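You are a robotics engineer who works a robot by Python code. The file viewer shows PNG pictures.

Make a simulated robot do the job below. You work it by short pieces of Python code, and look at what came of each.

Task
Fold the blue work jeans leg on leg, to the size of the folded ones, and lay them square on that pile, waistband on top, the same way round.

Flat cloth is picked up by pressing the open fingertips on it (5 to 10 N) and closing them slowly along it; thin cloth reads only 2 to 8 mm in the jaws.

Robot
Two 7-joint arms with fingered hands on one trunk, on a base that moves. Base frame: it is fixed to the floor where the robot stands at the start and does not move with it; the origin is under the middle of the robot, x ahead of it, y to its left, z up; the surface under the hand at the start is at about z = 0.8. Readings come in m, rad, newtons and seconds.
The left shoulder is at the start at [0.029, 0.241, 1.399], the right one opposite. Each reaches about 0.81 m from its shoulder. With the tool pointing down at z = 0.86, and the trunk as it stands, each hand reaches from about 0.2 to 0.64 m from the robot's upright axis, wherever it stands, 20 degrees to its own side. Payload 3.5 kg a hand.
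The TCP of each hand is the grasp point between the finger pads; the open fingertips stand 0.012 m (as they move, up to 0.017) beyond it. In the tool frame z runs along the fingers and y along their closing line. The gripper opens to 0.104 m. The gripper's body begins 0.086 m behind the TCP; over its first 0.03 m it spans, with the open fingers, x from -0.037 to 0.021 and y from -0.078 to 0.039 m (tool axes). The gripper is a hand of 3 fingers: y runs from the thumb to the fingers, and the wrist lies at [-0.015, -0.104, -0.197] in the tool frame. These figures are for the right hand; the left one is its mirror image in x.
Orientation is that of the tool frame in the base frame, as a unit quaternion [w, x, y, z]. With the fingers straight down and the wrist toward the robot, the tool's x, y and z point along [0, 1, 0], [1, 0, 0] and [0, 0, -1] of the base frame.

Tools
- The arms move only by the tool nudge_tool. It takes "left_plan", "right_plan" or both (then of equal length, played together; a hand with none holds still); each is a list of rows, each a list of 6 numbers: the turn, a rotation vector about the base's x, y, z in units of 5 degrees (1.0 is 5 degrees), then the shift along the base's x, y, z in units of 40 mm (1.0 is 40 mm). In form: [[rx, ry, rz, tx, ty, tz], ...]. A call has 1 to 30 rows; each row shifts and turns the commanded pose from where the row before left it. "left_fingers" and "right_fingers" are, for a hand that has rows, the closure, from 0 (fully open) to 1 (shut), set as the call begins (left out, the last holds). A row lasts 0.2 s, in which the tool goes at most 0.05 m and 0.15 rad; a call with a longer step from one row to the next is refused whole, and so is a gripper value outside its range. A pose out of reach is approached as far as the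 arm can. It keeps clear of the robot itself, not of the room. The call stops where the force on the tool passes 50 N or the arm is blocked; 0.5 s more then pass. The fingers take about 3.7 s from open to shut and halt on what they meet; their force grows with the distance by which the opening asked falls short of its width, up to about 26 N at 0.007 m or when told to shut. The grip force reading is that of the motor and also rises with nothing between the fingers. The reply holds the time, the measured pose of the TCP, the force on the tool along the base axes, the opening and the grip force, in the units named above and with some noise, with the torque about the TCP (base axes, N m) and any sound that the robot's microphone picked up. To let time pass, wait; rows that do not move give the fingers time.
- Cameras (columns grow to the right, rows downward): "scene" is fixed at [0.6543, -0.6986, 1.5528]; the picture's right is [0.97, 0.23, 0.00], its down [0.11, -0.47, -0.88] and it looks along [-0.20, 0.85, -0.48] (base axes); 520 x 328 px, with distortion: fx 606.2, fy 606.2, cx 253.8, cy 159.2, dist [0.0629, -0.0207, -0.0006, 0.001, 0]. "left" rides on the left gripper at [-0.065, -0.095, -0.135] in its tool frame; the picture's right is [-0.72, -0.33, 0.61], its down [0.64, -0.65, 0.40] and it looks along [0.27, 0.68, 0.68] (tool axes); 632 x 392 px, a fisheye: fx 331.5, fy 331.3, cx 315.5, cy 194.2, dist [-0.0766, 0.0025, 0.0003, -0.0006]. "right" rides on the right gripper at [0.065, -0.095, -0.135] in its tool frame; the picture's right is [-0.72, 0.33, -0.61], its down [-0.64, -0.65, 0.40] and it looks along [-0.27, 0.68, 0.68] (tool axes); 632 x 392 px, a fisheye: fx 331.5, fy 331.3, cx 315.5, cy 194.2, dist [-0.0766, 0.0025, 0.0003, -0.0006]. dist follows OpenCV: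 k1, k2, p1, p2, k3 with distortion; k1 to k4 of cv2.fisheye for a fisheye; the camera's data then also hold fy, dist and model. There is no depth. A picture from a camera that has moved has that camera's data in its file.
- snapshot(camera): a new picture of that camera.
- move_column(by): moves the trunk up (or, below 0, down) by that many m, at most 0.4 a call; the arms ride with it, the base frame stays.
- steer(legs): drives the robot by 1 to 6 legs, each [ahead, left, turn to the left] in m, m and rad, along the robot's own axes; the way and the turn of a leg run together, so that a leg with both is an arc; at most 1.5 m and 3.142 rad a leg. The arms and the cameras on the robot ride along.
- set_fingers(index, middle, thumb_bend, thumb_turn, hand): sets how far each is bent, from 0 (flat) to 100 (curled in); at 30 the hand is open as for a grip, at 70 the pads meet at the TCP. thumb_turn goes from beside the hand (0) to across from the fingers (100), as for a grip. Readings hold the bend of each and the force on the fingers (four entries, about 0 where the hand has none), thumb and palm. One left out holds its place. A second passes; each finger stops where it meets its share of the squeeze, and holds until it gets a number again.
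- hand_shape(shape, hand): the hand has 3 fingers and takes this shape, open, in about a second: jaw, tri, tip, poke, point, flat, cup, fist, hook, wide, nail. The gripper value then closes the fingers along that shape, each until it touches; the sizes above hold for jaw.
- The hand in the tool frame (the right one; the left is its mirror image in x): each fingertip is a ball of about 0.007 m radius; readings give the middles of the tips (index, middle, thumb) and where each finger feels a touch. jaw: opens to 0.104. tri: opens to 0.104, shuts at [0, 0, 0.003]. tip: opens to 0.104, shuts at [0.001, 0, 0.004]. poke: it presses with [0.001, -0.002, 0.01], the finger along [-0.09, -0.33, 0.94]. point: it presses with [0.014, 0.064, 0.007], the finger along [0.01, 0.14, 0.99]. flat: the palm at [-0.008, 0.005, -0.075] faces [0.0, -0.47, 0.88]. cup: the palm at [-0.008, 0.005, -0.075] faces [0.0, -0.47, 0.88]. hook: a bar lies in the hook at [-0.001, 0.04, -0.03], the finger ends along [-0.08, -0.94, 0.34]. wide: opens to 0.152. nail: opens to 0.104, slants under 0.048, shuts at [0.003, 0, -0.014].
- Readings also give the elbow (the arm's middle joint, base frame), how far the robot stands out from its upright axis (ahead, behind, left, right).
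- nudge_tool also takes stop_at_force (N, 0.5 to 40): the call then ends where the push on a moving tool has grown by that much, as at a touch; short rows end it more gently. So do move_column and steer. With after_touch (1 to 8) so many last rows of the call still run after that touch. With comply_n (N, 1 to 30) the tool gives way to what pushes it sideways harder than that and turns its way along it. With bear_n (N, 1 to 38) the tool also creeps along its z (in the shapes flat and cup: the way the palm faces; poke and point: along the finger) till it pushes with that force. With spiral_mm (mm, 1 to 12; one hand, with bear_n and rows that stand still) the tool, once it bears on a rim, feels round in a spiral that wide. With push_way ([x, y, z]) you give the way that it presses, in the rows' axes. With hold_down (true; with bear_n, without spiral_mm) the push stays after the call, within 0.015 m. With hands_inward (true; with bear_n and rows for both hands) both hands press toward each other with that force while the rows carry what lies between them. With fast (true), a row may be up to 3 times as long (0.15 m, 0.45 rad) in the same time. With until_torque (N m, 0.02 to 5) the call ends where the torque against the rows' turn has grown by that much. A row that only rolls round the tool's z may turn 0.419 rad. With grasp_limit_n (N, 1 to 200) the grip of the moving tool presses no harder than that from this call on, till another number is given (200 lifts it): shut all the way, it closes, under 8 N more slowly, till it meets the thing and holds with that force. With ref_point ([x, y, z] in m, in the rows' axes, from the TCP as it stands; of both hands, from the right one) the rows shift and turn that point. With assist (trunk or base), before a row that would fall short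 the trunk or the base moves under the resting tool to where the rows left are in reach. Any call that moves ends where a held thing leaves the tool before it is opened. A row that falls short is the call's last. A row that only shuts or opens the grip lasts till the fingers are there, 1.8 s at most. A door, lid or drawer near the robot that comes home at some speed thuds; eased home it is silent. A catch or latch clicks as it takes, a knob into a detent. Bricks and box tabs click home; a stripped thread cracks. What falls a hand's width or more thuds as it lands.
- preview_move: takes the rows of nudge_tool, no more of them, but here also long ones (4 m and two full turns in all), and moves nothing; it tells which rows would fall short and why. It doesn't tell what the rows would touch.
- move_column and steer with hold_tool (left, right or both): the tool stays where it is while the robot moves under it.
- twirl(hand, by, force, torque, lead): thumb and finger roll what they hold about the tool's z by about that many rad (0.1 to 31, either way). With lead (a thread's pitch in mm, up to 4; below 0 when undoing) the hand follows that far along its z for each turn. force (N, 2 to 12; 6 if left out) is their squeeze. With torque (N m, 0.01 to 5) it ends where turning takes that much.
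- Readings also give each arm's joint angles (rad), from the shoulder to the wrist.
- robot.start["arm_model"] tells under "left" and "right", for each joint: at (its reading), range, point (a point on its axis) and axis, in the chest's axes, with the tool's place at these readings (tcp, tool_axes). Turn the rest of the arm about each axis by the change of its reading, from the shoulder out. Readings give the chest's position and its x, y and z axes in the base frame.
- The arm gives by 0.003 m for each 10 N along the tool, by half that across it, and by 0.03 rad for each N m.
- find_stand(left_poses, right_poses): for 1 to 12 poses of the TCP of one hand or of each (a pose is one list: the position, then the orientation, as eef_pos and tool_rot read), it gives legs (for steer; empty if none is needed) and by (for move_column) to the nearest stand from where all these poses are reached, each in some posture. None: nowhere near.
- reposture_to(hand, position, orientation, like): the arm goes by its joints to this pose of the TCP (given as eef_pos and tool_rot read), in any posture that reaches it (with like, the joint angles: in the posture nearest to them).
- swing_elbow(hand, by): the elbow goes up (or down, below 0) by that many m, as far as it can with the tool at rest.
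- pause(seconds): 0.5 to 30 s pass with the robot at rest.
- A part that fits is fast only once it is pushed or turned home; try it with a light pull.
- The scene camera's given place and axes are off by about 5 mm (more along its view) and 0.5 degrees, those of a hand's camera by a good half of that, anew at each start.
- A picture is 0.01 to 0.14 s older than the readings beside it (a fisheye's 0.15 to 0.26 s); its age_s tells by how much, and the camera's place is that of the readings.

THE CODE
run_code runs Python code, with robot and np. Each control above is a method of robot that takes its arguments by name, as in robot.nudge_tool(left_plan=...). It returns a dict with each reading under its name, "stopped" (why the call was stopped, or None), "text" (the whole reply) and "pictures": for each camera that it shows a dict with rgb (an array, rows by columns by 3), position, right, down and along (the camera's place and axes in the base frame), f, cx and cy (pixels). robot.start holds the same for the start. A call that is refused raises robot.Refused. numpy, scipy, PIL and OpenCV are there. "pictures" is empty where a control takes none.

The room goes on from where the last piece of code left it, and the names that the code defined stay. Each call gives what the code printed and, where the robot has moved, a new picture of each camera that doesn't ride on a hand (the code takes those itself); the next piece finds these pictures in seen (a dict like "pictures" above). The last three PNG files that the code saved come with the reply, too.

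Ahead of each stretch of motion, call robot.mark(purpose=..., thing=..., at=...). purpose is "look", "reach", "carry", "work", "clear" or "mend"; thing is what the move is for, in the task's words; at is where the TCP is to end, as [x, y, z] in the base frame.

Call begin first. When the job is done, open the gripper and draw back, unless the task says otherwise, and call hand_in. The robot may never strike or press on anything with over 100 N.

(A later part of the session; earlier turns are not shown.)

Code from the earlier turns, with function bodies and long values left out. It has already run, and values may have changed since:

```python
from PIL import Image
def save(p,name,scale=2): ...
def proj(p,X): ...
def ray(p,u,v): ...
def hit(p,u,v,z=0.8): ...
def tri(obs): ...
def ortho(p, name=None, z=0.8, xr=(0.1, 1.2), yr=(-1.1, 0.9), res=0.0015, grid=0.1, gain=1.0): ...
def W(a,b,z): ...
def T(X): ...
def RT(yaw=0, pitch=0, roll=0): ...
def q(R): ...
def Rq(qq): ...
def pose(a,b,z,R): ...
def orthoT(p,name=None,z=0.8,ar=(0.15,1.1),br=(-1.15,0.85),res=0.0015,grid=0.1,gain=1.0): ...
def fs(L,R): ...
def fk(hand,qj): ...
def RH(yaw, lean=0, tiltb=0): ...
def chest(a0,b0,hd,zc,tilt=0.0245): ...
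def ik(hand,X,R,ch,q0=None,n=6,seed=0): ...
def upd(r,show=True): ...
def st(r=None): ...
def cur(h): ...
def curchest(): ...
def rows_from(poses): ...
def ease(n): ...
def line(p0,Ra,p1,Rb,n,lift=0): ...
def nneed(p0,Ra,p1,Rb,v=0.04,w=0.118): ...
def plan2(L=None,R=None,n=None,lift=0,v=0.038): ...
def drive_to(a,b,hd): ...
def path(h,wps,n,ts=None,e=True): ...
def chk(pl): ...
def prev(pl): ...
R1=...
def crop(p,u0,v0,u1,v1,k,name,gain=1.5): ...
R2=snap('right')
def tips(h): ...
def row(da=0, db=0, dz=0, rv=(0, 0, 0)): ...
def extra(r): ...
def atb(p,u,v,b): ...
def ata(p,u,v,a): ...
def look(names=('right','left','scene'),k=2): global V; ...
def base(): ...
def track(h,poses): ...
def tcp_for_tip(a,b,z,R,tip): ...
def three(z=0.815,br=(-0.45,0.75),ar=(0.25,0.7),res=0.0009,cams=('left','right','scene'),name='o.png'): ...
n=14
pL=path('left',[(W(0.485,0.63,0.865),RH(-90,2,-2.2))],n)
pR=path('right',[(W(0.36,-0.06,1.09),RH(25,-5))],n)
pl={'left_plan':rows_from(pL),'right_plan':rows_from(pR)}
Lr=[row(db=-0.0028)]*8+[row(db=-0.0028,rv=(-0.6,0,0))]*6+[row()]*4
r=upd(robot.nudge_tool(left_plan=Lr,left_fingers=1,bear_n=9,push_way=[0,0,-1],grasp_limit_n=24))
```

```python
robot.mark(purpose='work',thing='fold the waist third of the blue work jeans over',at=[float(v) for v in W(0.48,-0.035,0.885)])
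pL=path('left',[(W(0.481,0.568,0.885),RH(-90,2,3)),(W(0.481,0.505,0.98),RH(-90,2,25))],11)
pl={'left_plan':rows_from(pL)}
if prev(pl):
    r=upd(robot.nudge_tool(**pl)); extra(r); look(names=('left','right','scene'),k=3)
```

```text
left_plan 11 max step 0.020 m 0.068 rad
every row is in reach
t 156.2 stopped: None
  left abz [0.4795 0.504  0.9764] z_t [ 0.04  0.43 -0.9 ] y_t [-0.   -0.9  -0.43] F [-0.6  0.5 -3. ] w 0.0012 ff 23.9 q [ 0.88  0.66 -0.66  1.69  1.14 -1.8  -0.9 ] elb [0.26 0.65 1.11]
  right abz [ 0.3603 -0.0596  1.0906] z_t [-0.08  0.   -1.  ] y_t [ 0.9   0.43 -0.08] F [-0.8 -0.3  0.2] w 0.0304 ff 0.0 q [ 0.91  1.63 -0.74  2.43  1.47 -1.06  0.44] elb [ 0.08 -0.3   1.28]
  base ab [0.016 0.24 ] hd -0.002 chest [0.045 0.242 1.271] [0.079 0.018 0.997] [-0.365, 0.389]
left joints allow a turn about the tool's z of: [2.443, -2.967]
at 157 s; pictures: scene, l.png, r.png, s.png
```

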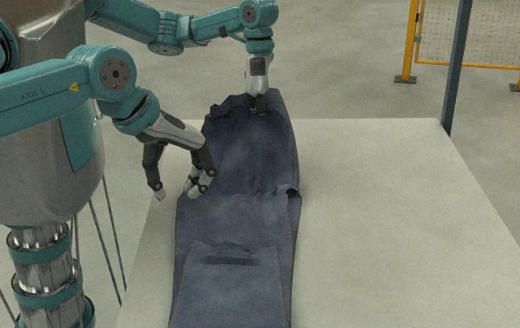

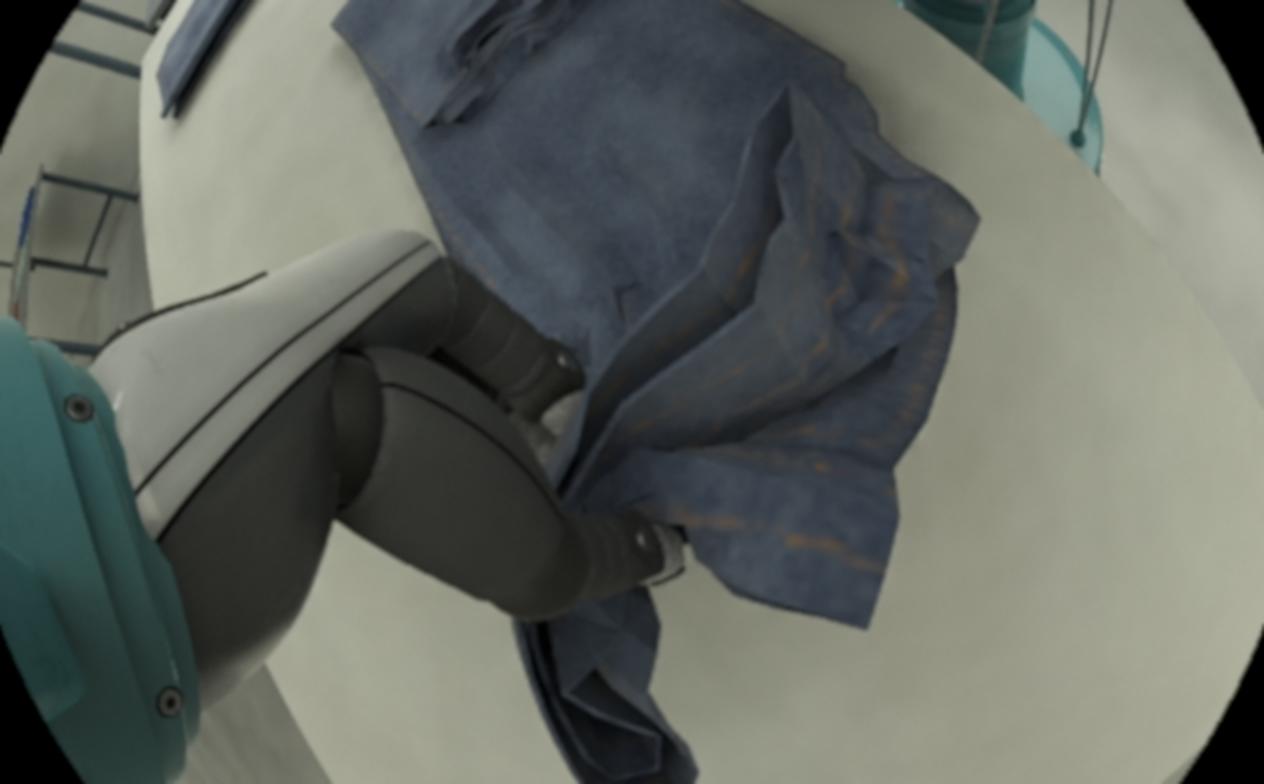

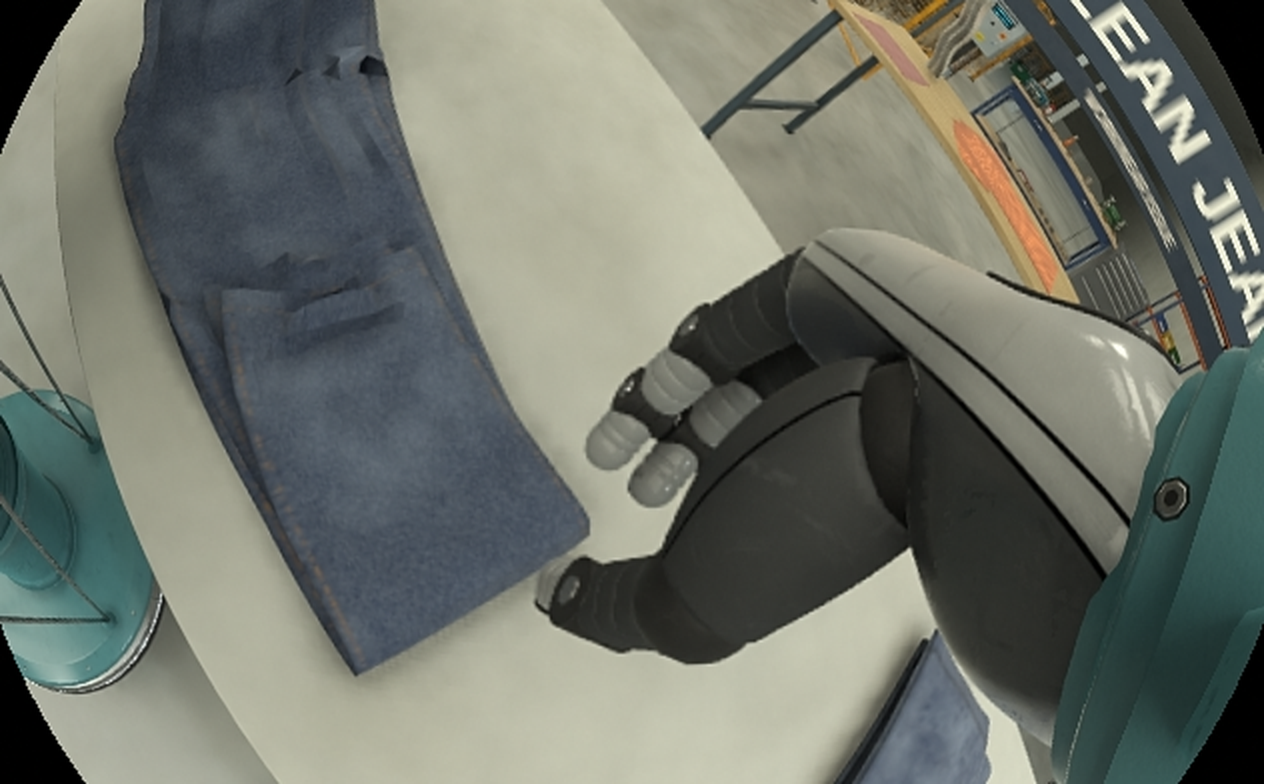

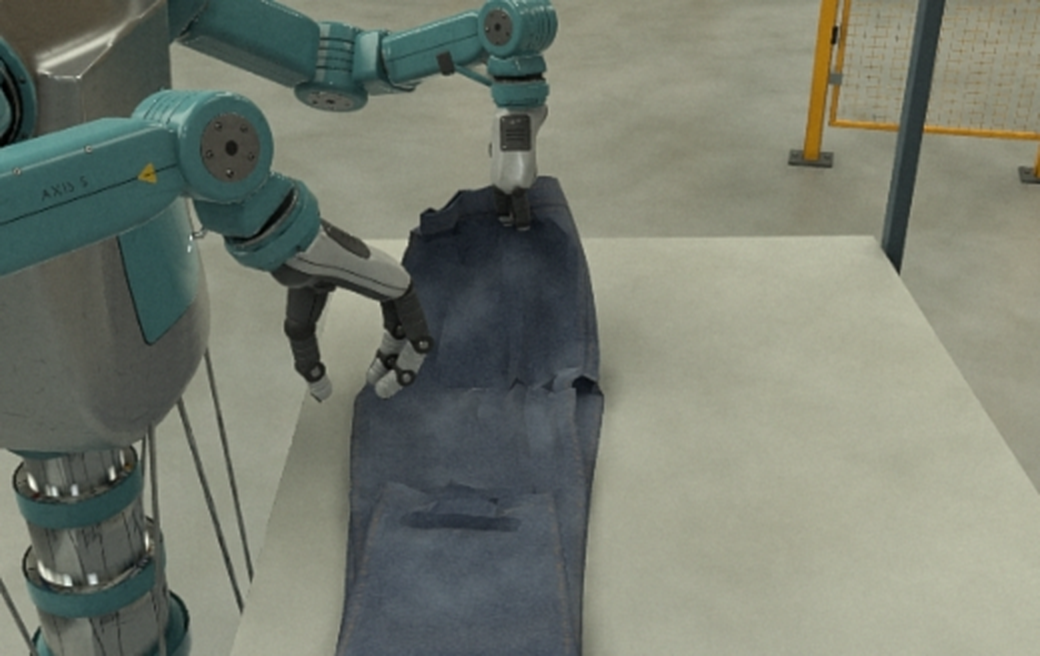

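```python
a0,b0,hd=base()
r=upd(robot.steer(legs=[drive_to(a0,b0-0.47,hd)])); extra(r); look(k=3)
```

```text
t 159.5 stopped: None
  left abz [0.4782 0.0369 0.9759] z_t [ 0.04  0.43 -0.9 ] y_t [-0.   -0.9  -0.43] F [-0.6  1.6 -2.9] w 0.0008 ff 23.8 q [ 0.88  0.66 -0.66  1.69  1.14 -1.8  -0.91] elb [0.26 0.19 1.11]
  right abz [ 0.3581 -0.527   1.0906] z_t [-0.08 -0.   -1.  ] y_t [ 0.9   0.42 -0.07] F [-0.2 -0.1  0.5] w 0.0304 ff 0.1 q [ 0.91  1.63 -0.74  2.43  1.46 -1.06  0.44] elb [ 0.08 -0.77  1.28]
  base ab [ 0.016 -0.227] hd -0.01 chest [ 0.043 -0.225  1.271] [0.079 0.019 0.997] [-0.365, 0.389]
at 160 s; pictures: scene, r.png, l.png, s.png
```

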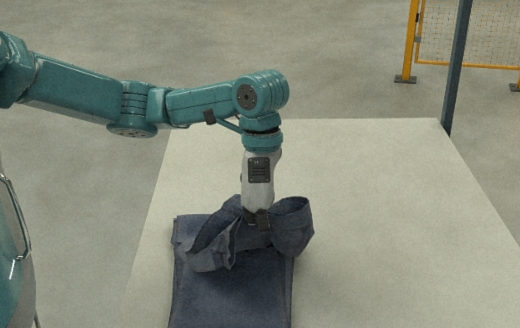

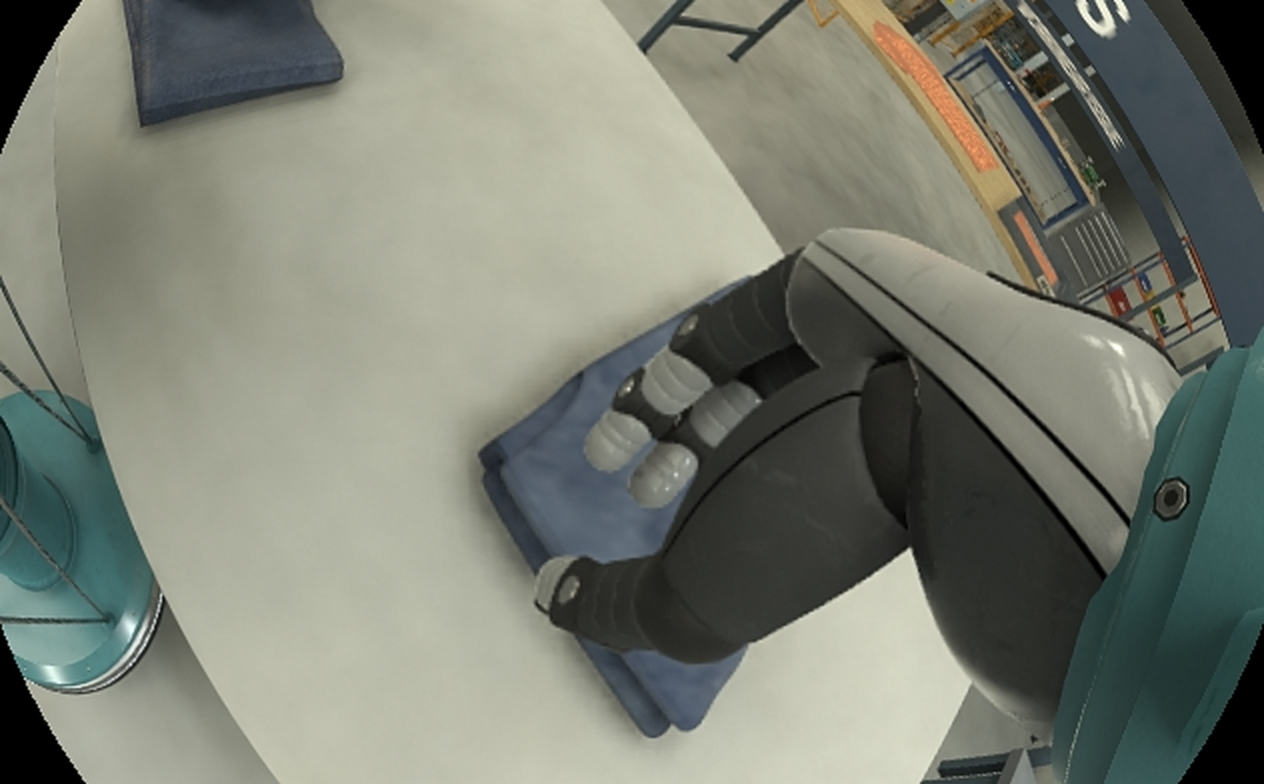

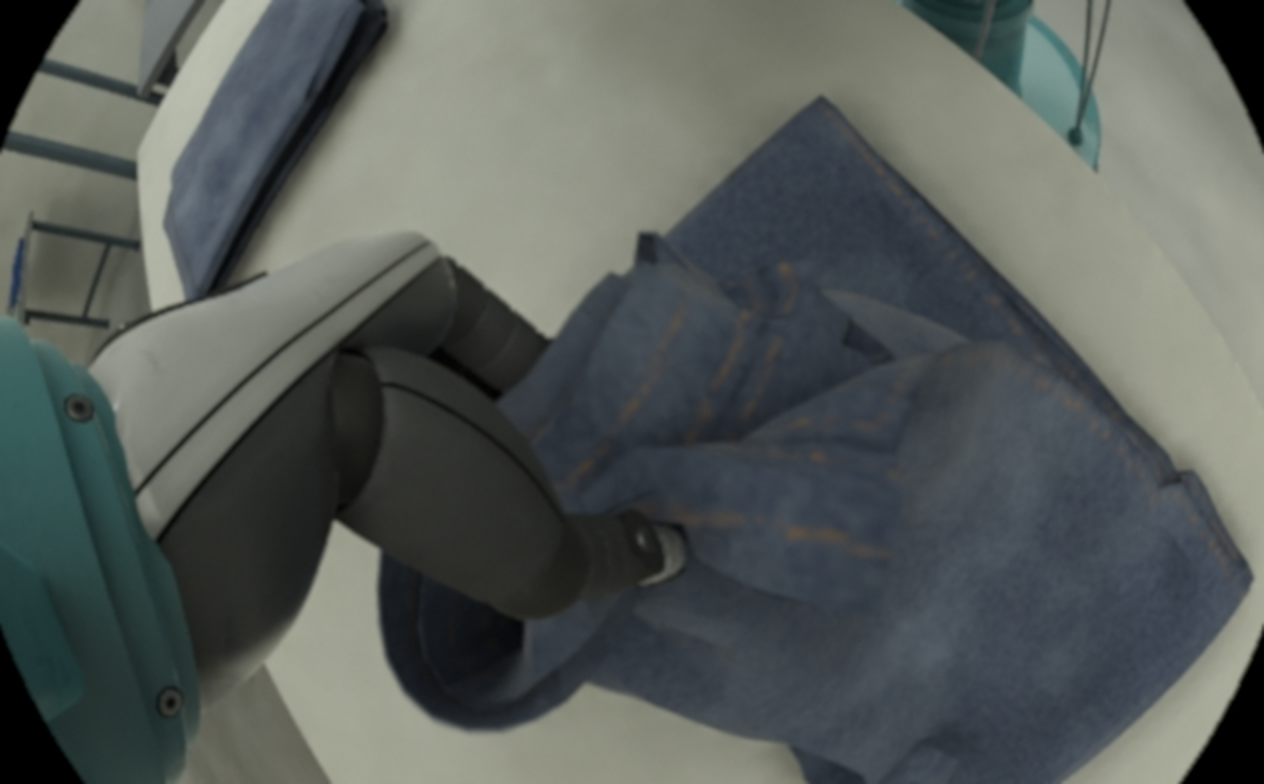

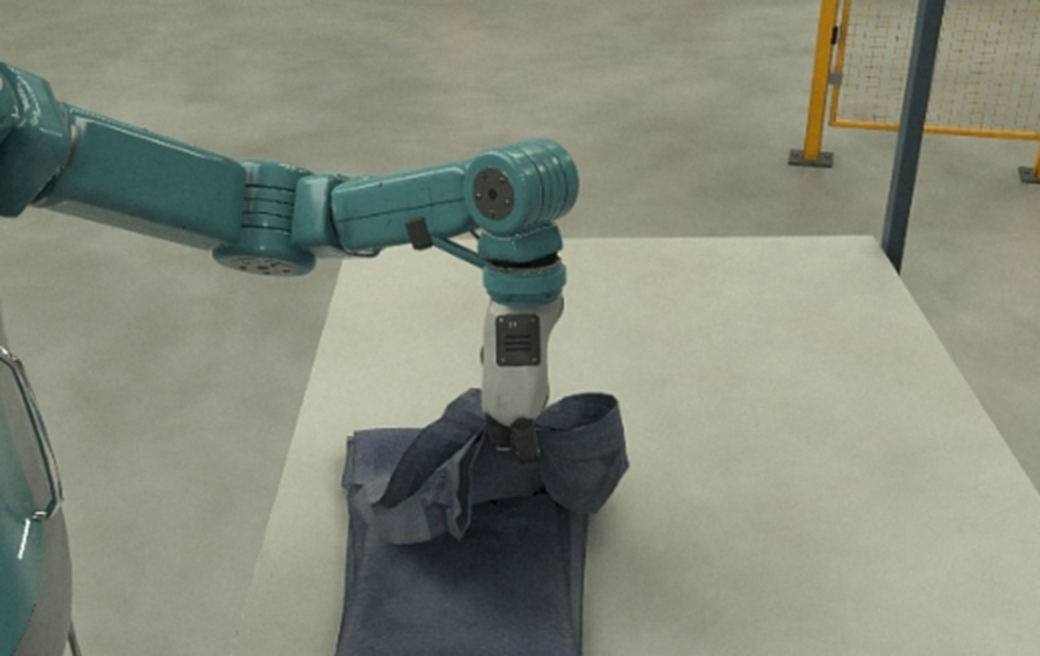

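```python
look(k=6,names=())
crop(V['scene'],150,170,340,328,7,'z.png',2.0)
three(z=0.825,br=(-0.25,0.45),res=0.0007,cams=('left','scene'))
print(T(hit(V['left'],626,288,0.82)),T(hit(V['left'],411,48,0.825)),T(V['left']['position']))
for uv in [(323,117),(490,178),(410,145)]:
    print([T(hit(V['left'],*uv,z)).round(3) for z in (0.88,0.91,0.94)])
for uv in [(200,271),(230,269),(176,246)]:
    print([atb(V['scene'],*uv,b).round(3) for b in (-0.04,0.0,0.04,0.08)])
```

```text
[0.29994154 0.26357142 0.82      ] [ 0.3260309  -0.09612122  0.825     ] [0.40797616 0.06481504 1.1367    ]
[array([ 0.442, -0.078,  0.88 ]), array([ 0.438, -0.061,  0.91 ]), array([ 0.434, -0.045,  0.94 ])]
[array([0.372, 0.058, 0.88 ]), array([0.376, 0.059, 0.91 ]), array([0.38 , 0.059, 0.94 ])]
[array([ 0.403, -0.005,  0.88 ]), array([0.404, 0.003, 0.91 ]), array([0.404, 0.011, 0.94 ])]
[array([ 0.388, -0.04 ,  0.908]), array([0.384, 0.   , 0.876]), array([0.379, 0.04 , 0.843]), array([0.375, 0.08 , 0.811])]
[array([ 0.438, -0.04 ,  0.913]), array([0.436, 0.   , 0.88 ]), array([0.434, 0.04 , 0.848]), array([0.432, 0.08 , 0.815])]
[array([ 0.352, -0.04 ,  0.96 ]), array([0.345, 0.   , 0.929]), array([0.339, 0.04 , 0.899]), array([0.333, 0.08 , 0.869])]
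at 160 s; pictures: z.png, o.png
```

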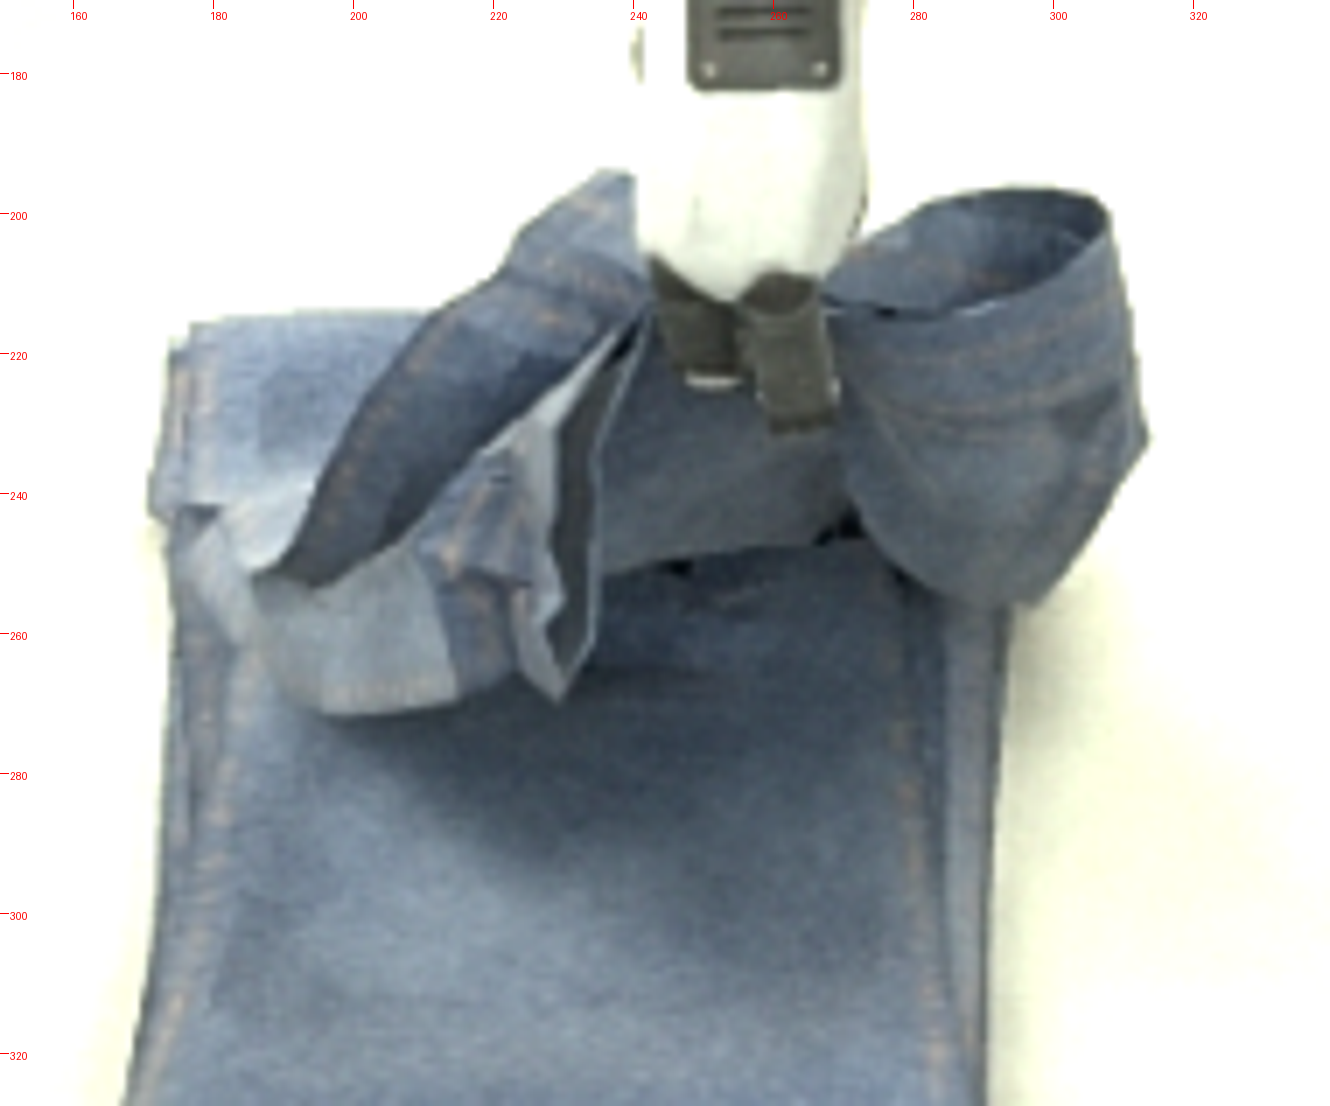

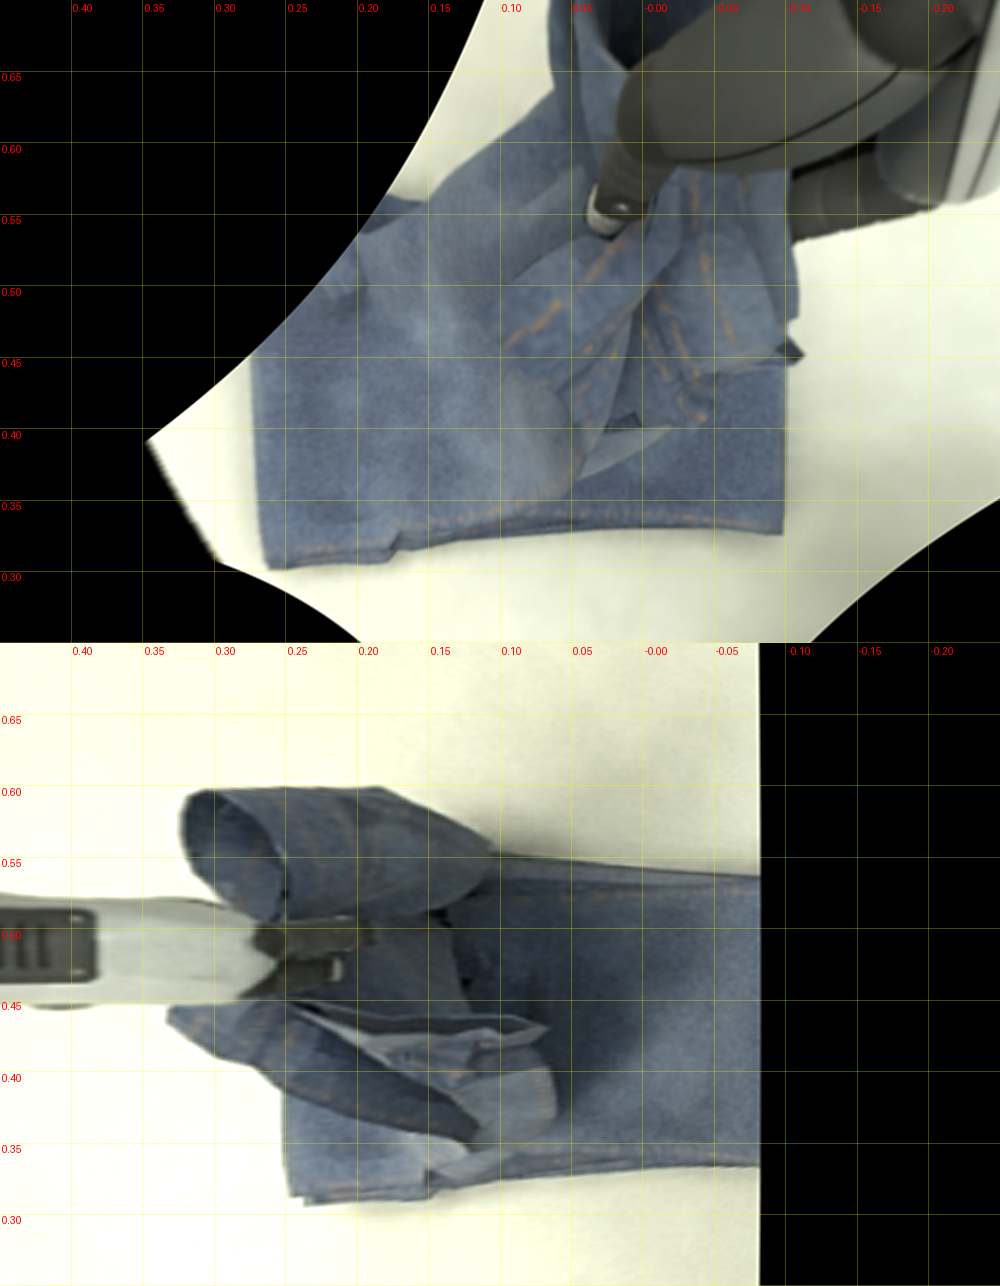

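```python
pL=path('left',[(W(0.48,0.012,0.945),RH(-90,3,55)),(W(0.482,-0.014,0.895),RH(-90,4,76))],11,ts=[0,0.55,1])
pl={'left_plan':rows_from(pL)}
if prev(pl):
    r=upd(robot.nudge_tool(**pl)); extra(r); look(k=4,names=('left','right')); crop(V['scene'],150,170,340,328,7,'z.png',2.0)
```

```text
left_plan 11 max step 0.013 m 0.106 rad
every row is in reach
t 163.3 stopped: None
  left abz [ 0.4828 -0.0144  0.8957] z_t [ 0.07  0.97 -0.24] y_t [ 0.   -0.24 -0.97] F [ 0.   2.7 -4.9] w 0.0008 ff 24.0 q [ 1.15  0.18 -1.56  1.18  0.75 -1.89 -0.59] elb [0.33 0.04 1.12]
  right abz [ 0.3581 -0.5282  1.0904] z_t [-0.08  0.   -1.  ] y_t [ 0.9   0.42 -0.07] F [-0.1  0.2  0.4] w 0.0304 ff 0.0 q [ 0.91  1.63 -0.74  2.43  1.46 -1.06  0.44] elb [ 0.07 -0.77  1.28]
  base ab [ 0.016 -0.228] hd -0.01 chest [ 0.043 -0.226  1.271] [0.079 0.018 0.997] [-0.365, 0.389]
left joints allow a turn about the tool's z of: [0.524, -1.222]
at 164 s; pictures: scene, l.png, r.png, z.png
```

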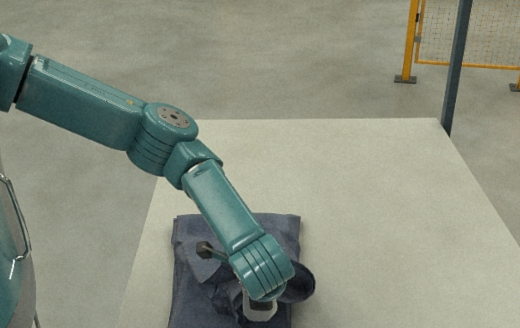

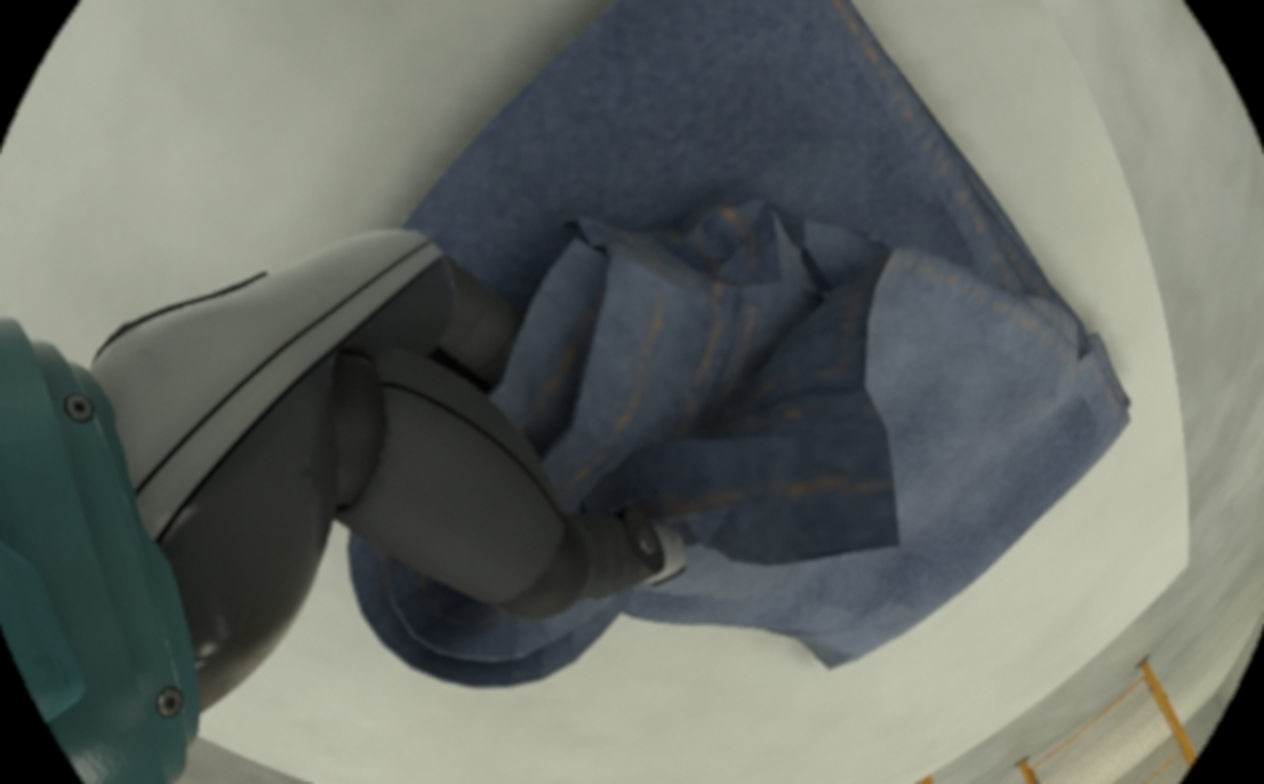

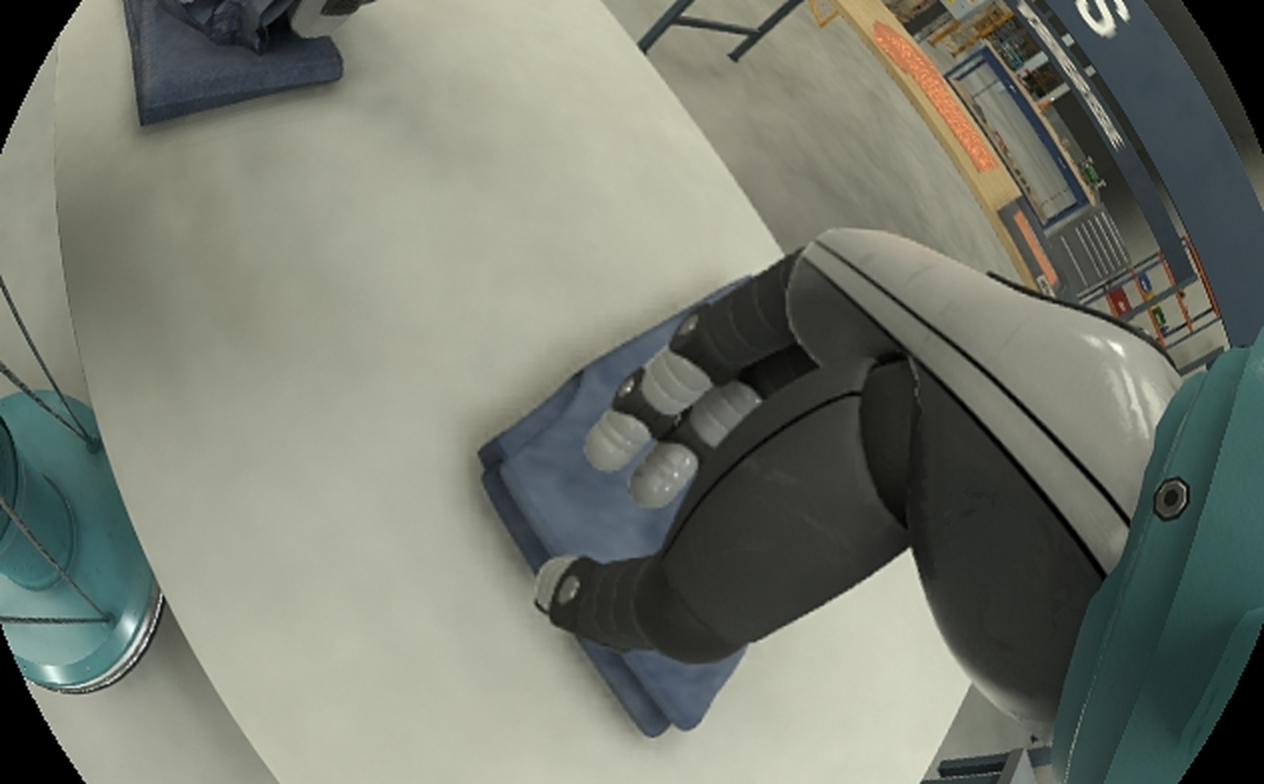

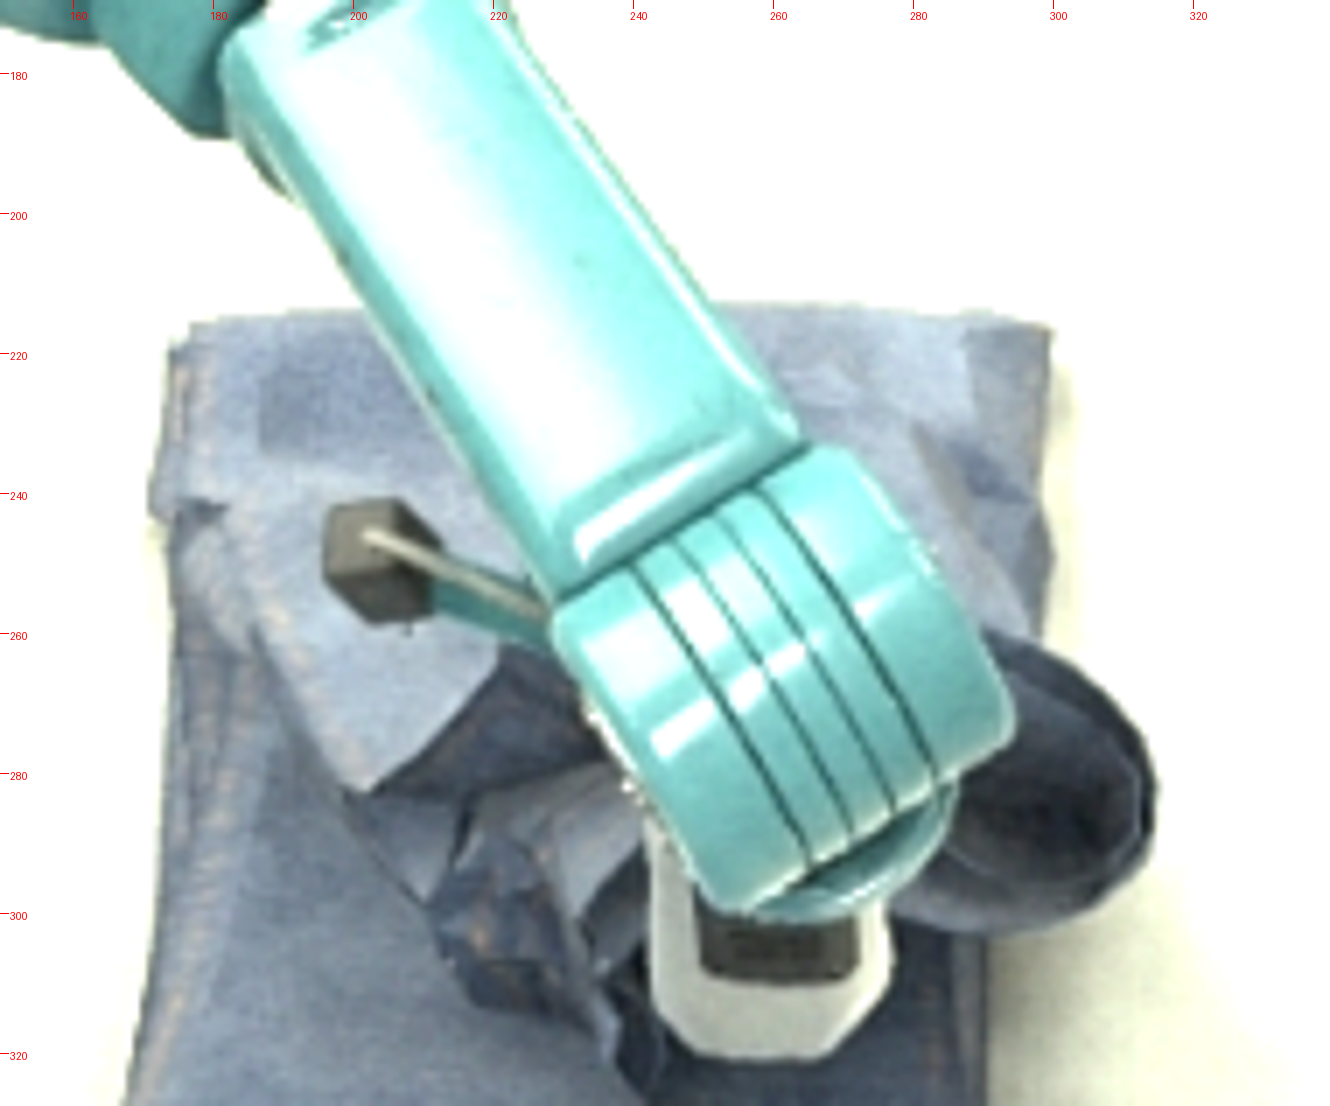

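```python
robot.mark(purpose='clear',thing='waistband of the blue work jeans',at=[float(v) for v in W(0.47,-0.15,0.97)])
pL=path('left',[(W(0.482,-0.065,0.888),RH(-90,4,64)),(W(0.482,-0.125,0.89),RH(-90,4,46)),(W(0.47,-0.15,0.96),RH(-90,4,20))],13,ts=[0,0.33,0.66,1])
pl={'left_plan':[row(dz=-0.0005)]*5+rows_from(pL)}
if prev(pl):
    r=upd(robot.nudge_tool(**pl,left_fingers=0.68)); extra(r); look(k=4,names=('left',)); crop(V['scene'],150,170,340,328,7,'z.png',2.0)
    three(z=0.835,br=(-0.25,0.45),res=0.0007,cams=('left','scene'))
```

```text
left_plan 18 max step 0.019 m 0.114 rad
every row is in reach
t 168.6 stopped: None
  left abz [ 0.4693 -0.1501  0.9574] z_t [ 0.07  0.35 -0.94] y_t [-0.01 -0.94 -0.35] F [-0.5  1.3 -1.4] w 0.0324 ff 0.0 q [ 1.06  0.39 -1.06  1.65  1.13 -1.55 -0.55] elb [0.31 0.1  1.12]
  right abz [ 0.3581 -0.5284  1.0903] z_t [-0.08  0.   -1.  ] y_t [ 0.9   0.42 -0.07] F [-0.1  0.3  0.4] w 0.0304 ff 0.0 q [ 0.91  1.63 -0.74  2.43  1.47 -1.06  0.44] elb [ 0.07 -0.77  1.28]
  base ab [ 0.016 -0.228] hd -0.01 chest [ 0.043 -0.227  1.271] [0.08  0.018 0.997] [-0.365, 0.389]
left joints allow a turn about the tool's z of: [2.443, -2.094]
at 169 s; pictures: scene, l.png, z.png, o.png
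```

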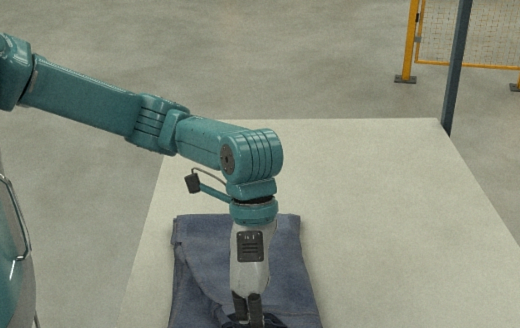

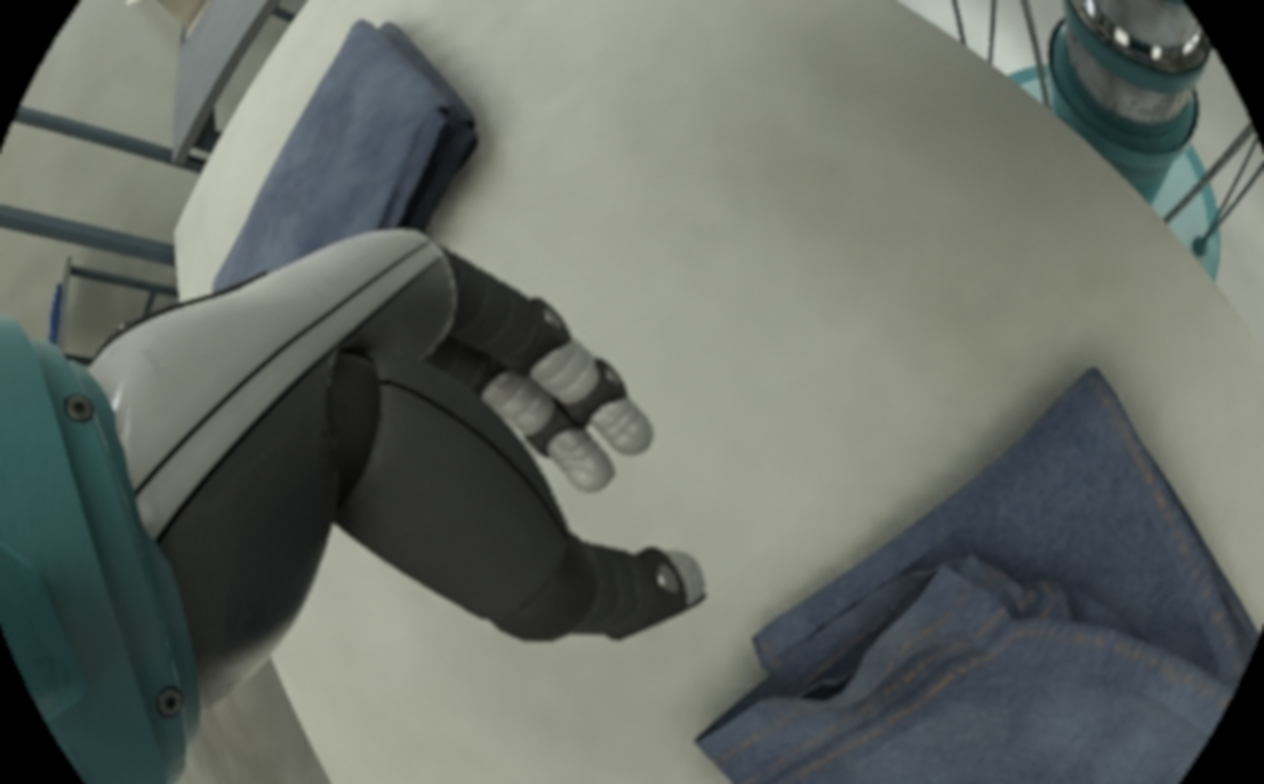

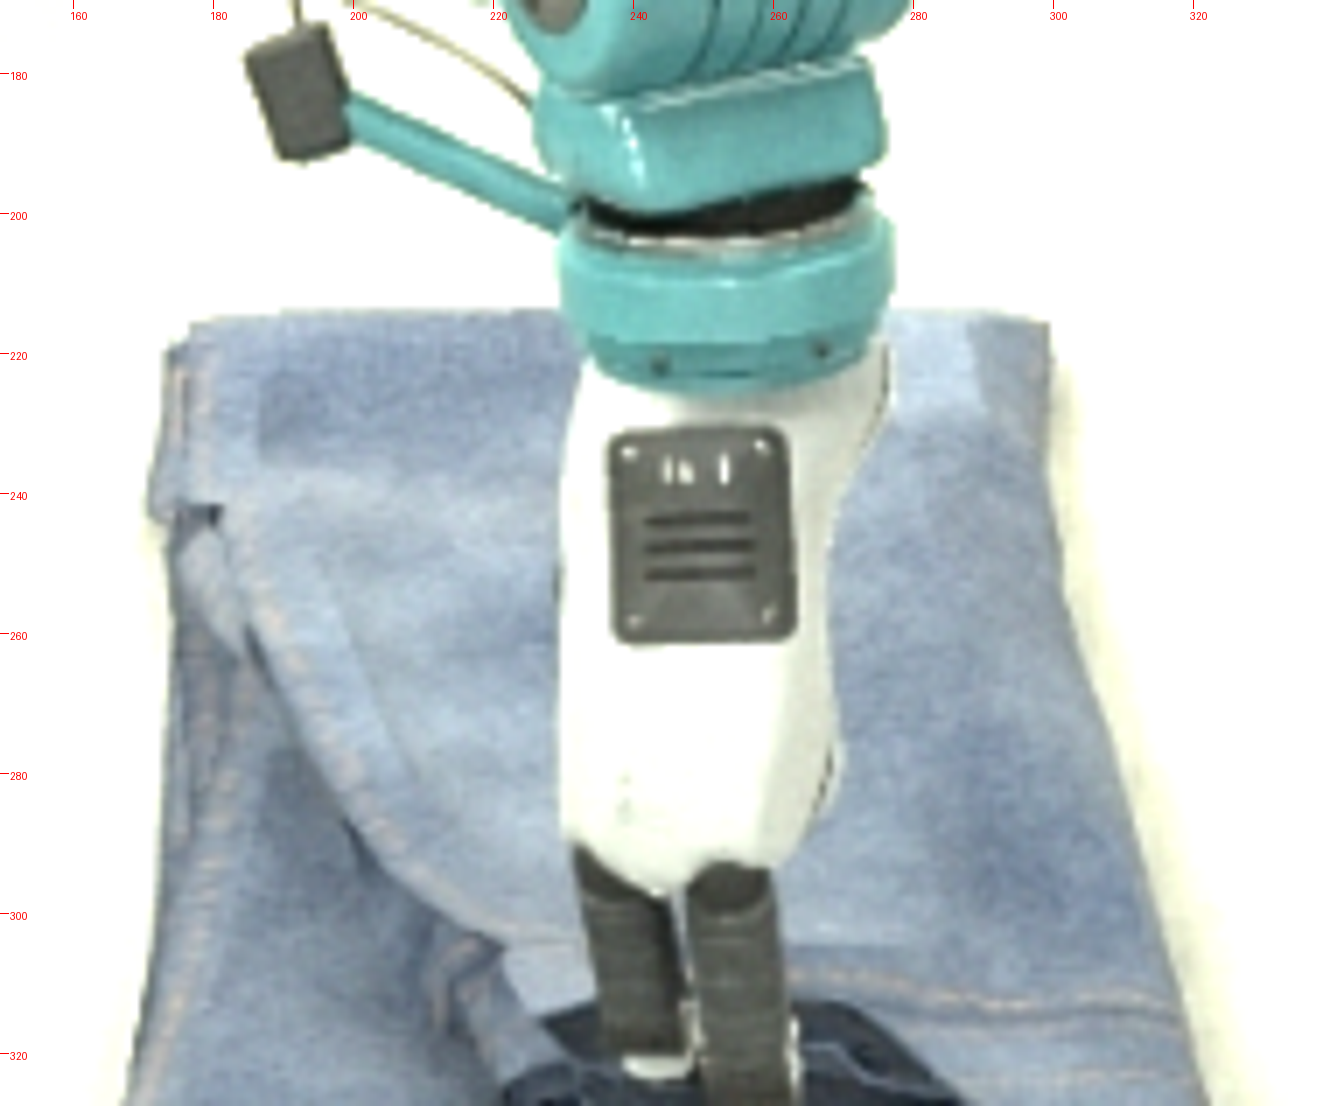

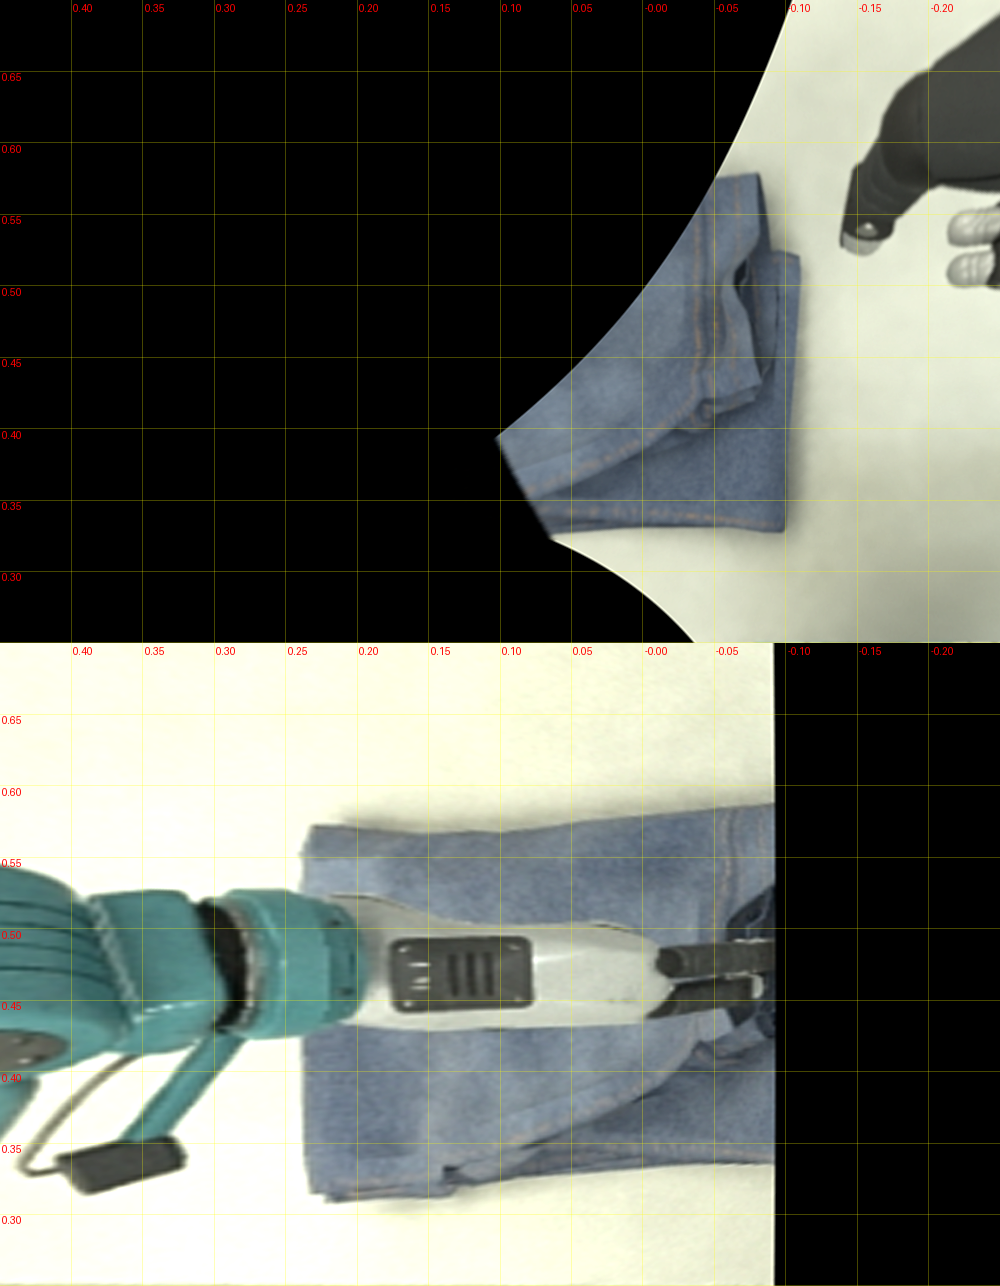

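```python
Rtop=V['right']; Ltop=V['left']
for nm,o in {'near right top':[(R1,310.5,172.5),(R2,390.5,80),(Rtop,345,364),(Ltop,179,10)],'near left top':[(R1,272.5,254.5),(Rtop,250,236),(Ltop,221,54)],'far left':[(R1,104.5,162),(R2,113,30)]}.items():
    X,e=tri(o); print(nm,T(X).round(3),np.round(e,4))
Is=[np.array(orthoT(p,z=0.845,br=(-0.82,-0.38),ar=(0.42,0.92),res=0.0007,grid=0.05,gain=1.6)) for p in (R1,R2)]
Js=[np.array(orthoT(p,z=0.845,br=(-0.82,-0.38),ar=(0.42,0.92),res=0.0007,grid=0.05,gain=1.6)) for p in (Rtop,Ltop)]
Image.fromarray(np.vstack([np.hstack(Is),np.hstack(Js)])).save('o.png')
crop(V['left'],330,170,632,392,4,'z.png',2.0)
crop(V['right'],40,0,200,80,8,'z2.png',2.0)
```

```text
near right top [ 0.493 -0.728  0.848] [0.0029 0.0036 0.0058 0.0021]
near left top [ 0.48  -0.493  0.843] [0.0037 0.0059 0.0046]
far left [ 0.86  -0.442  0.835] [0.0002 0.0002]
at 169 s; pictures: o.png, z.png, z2.png
```

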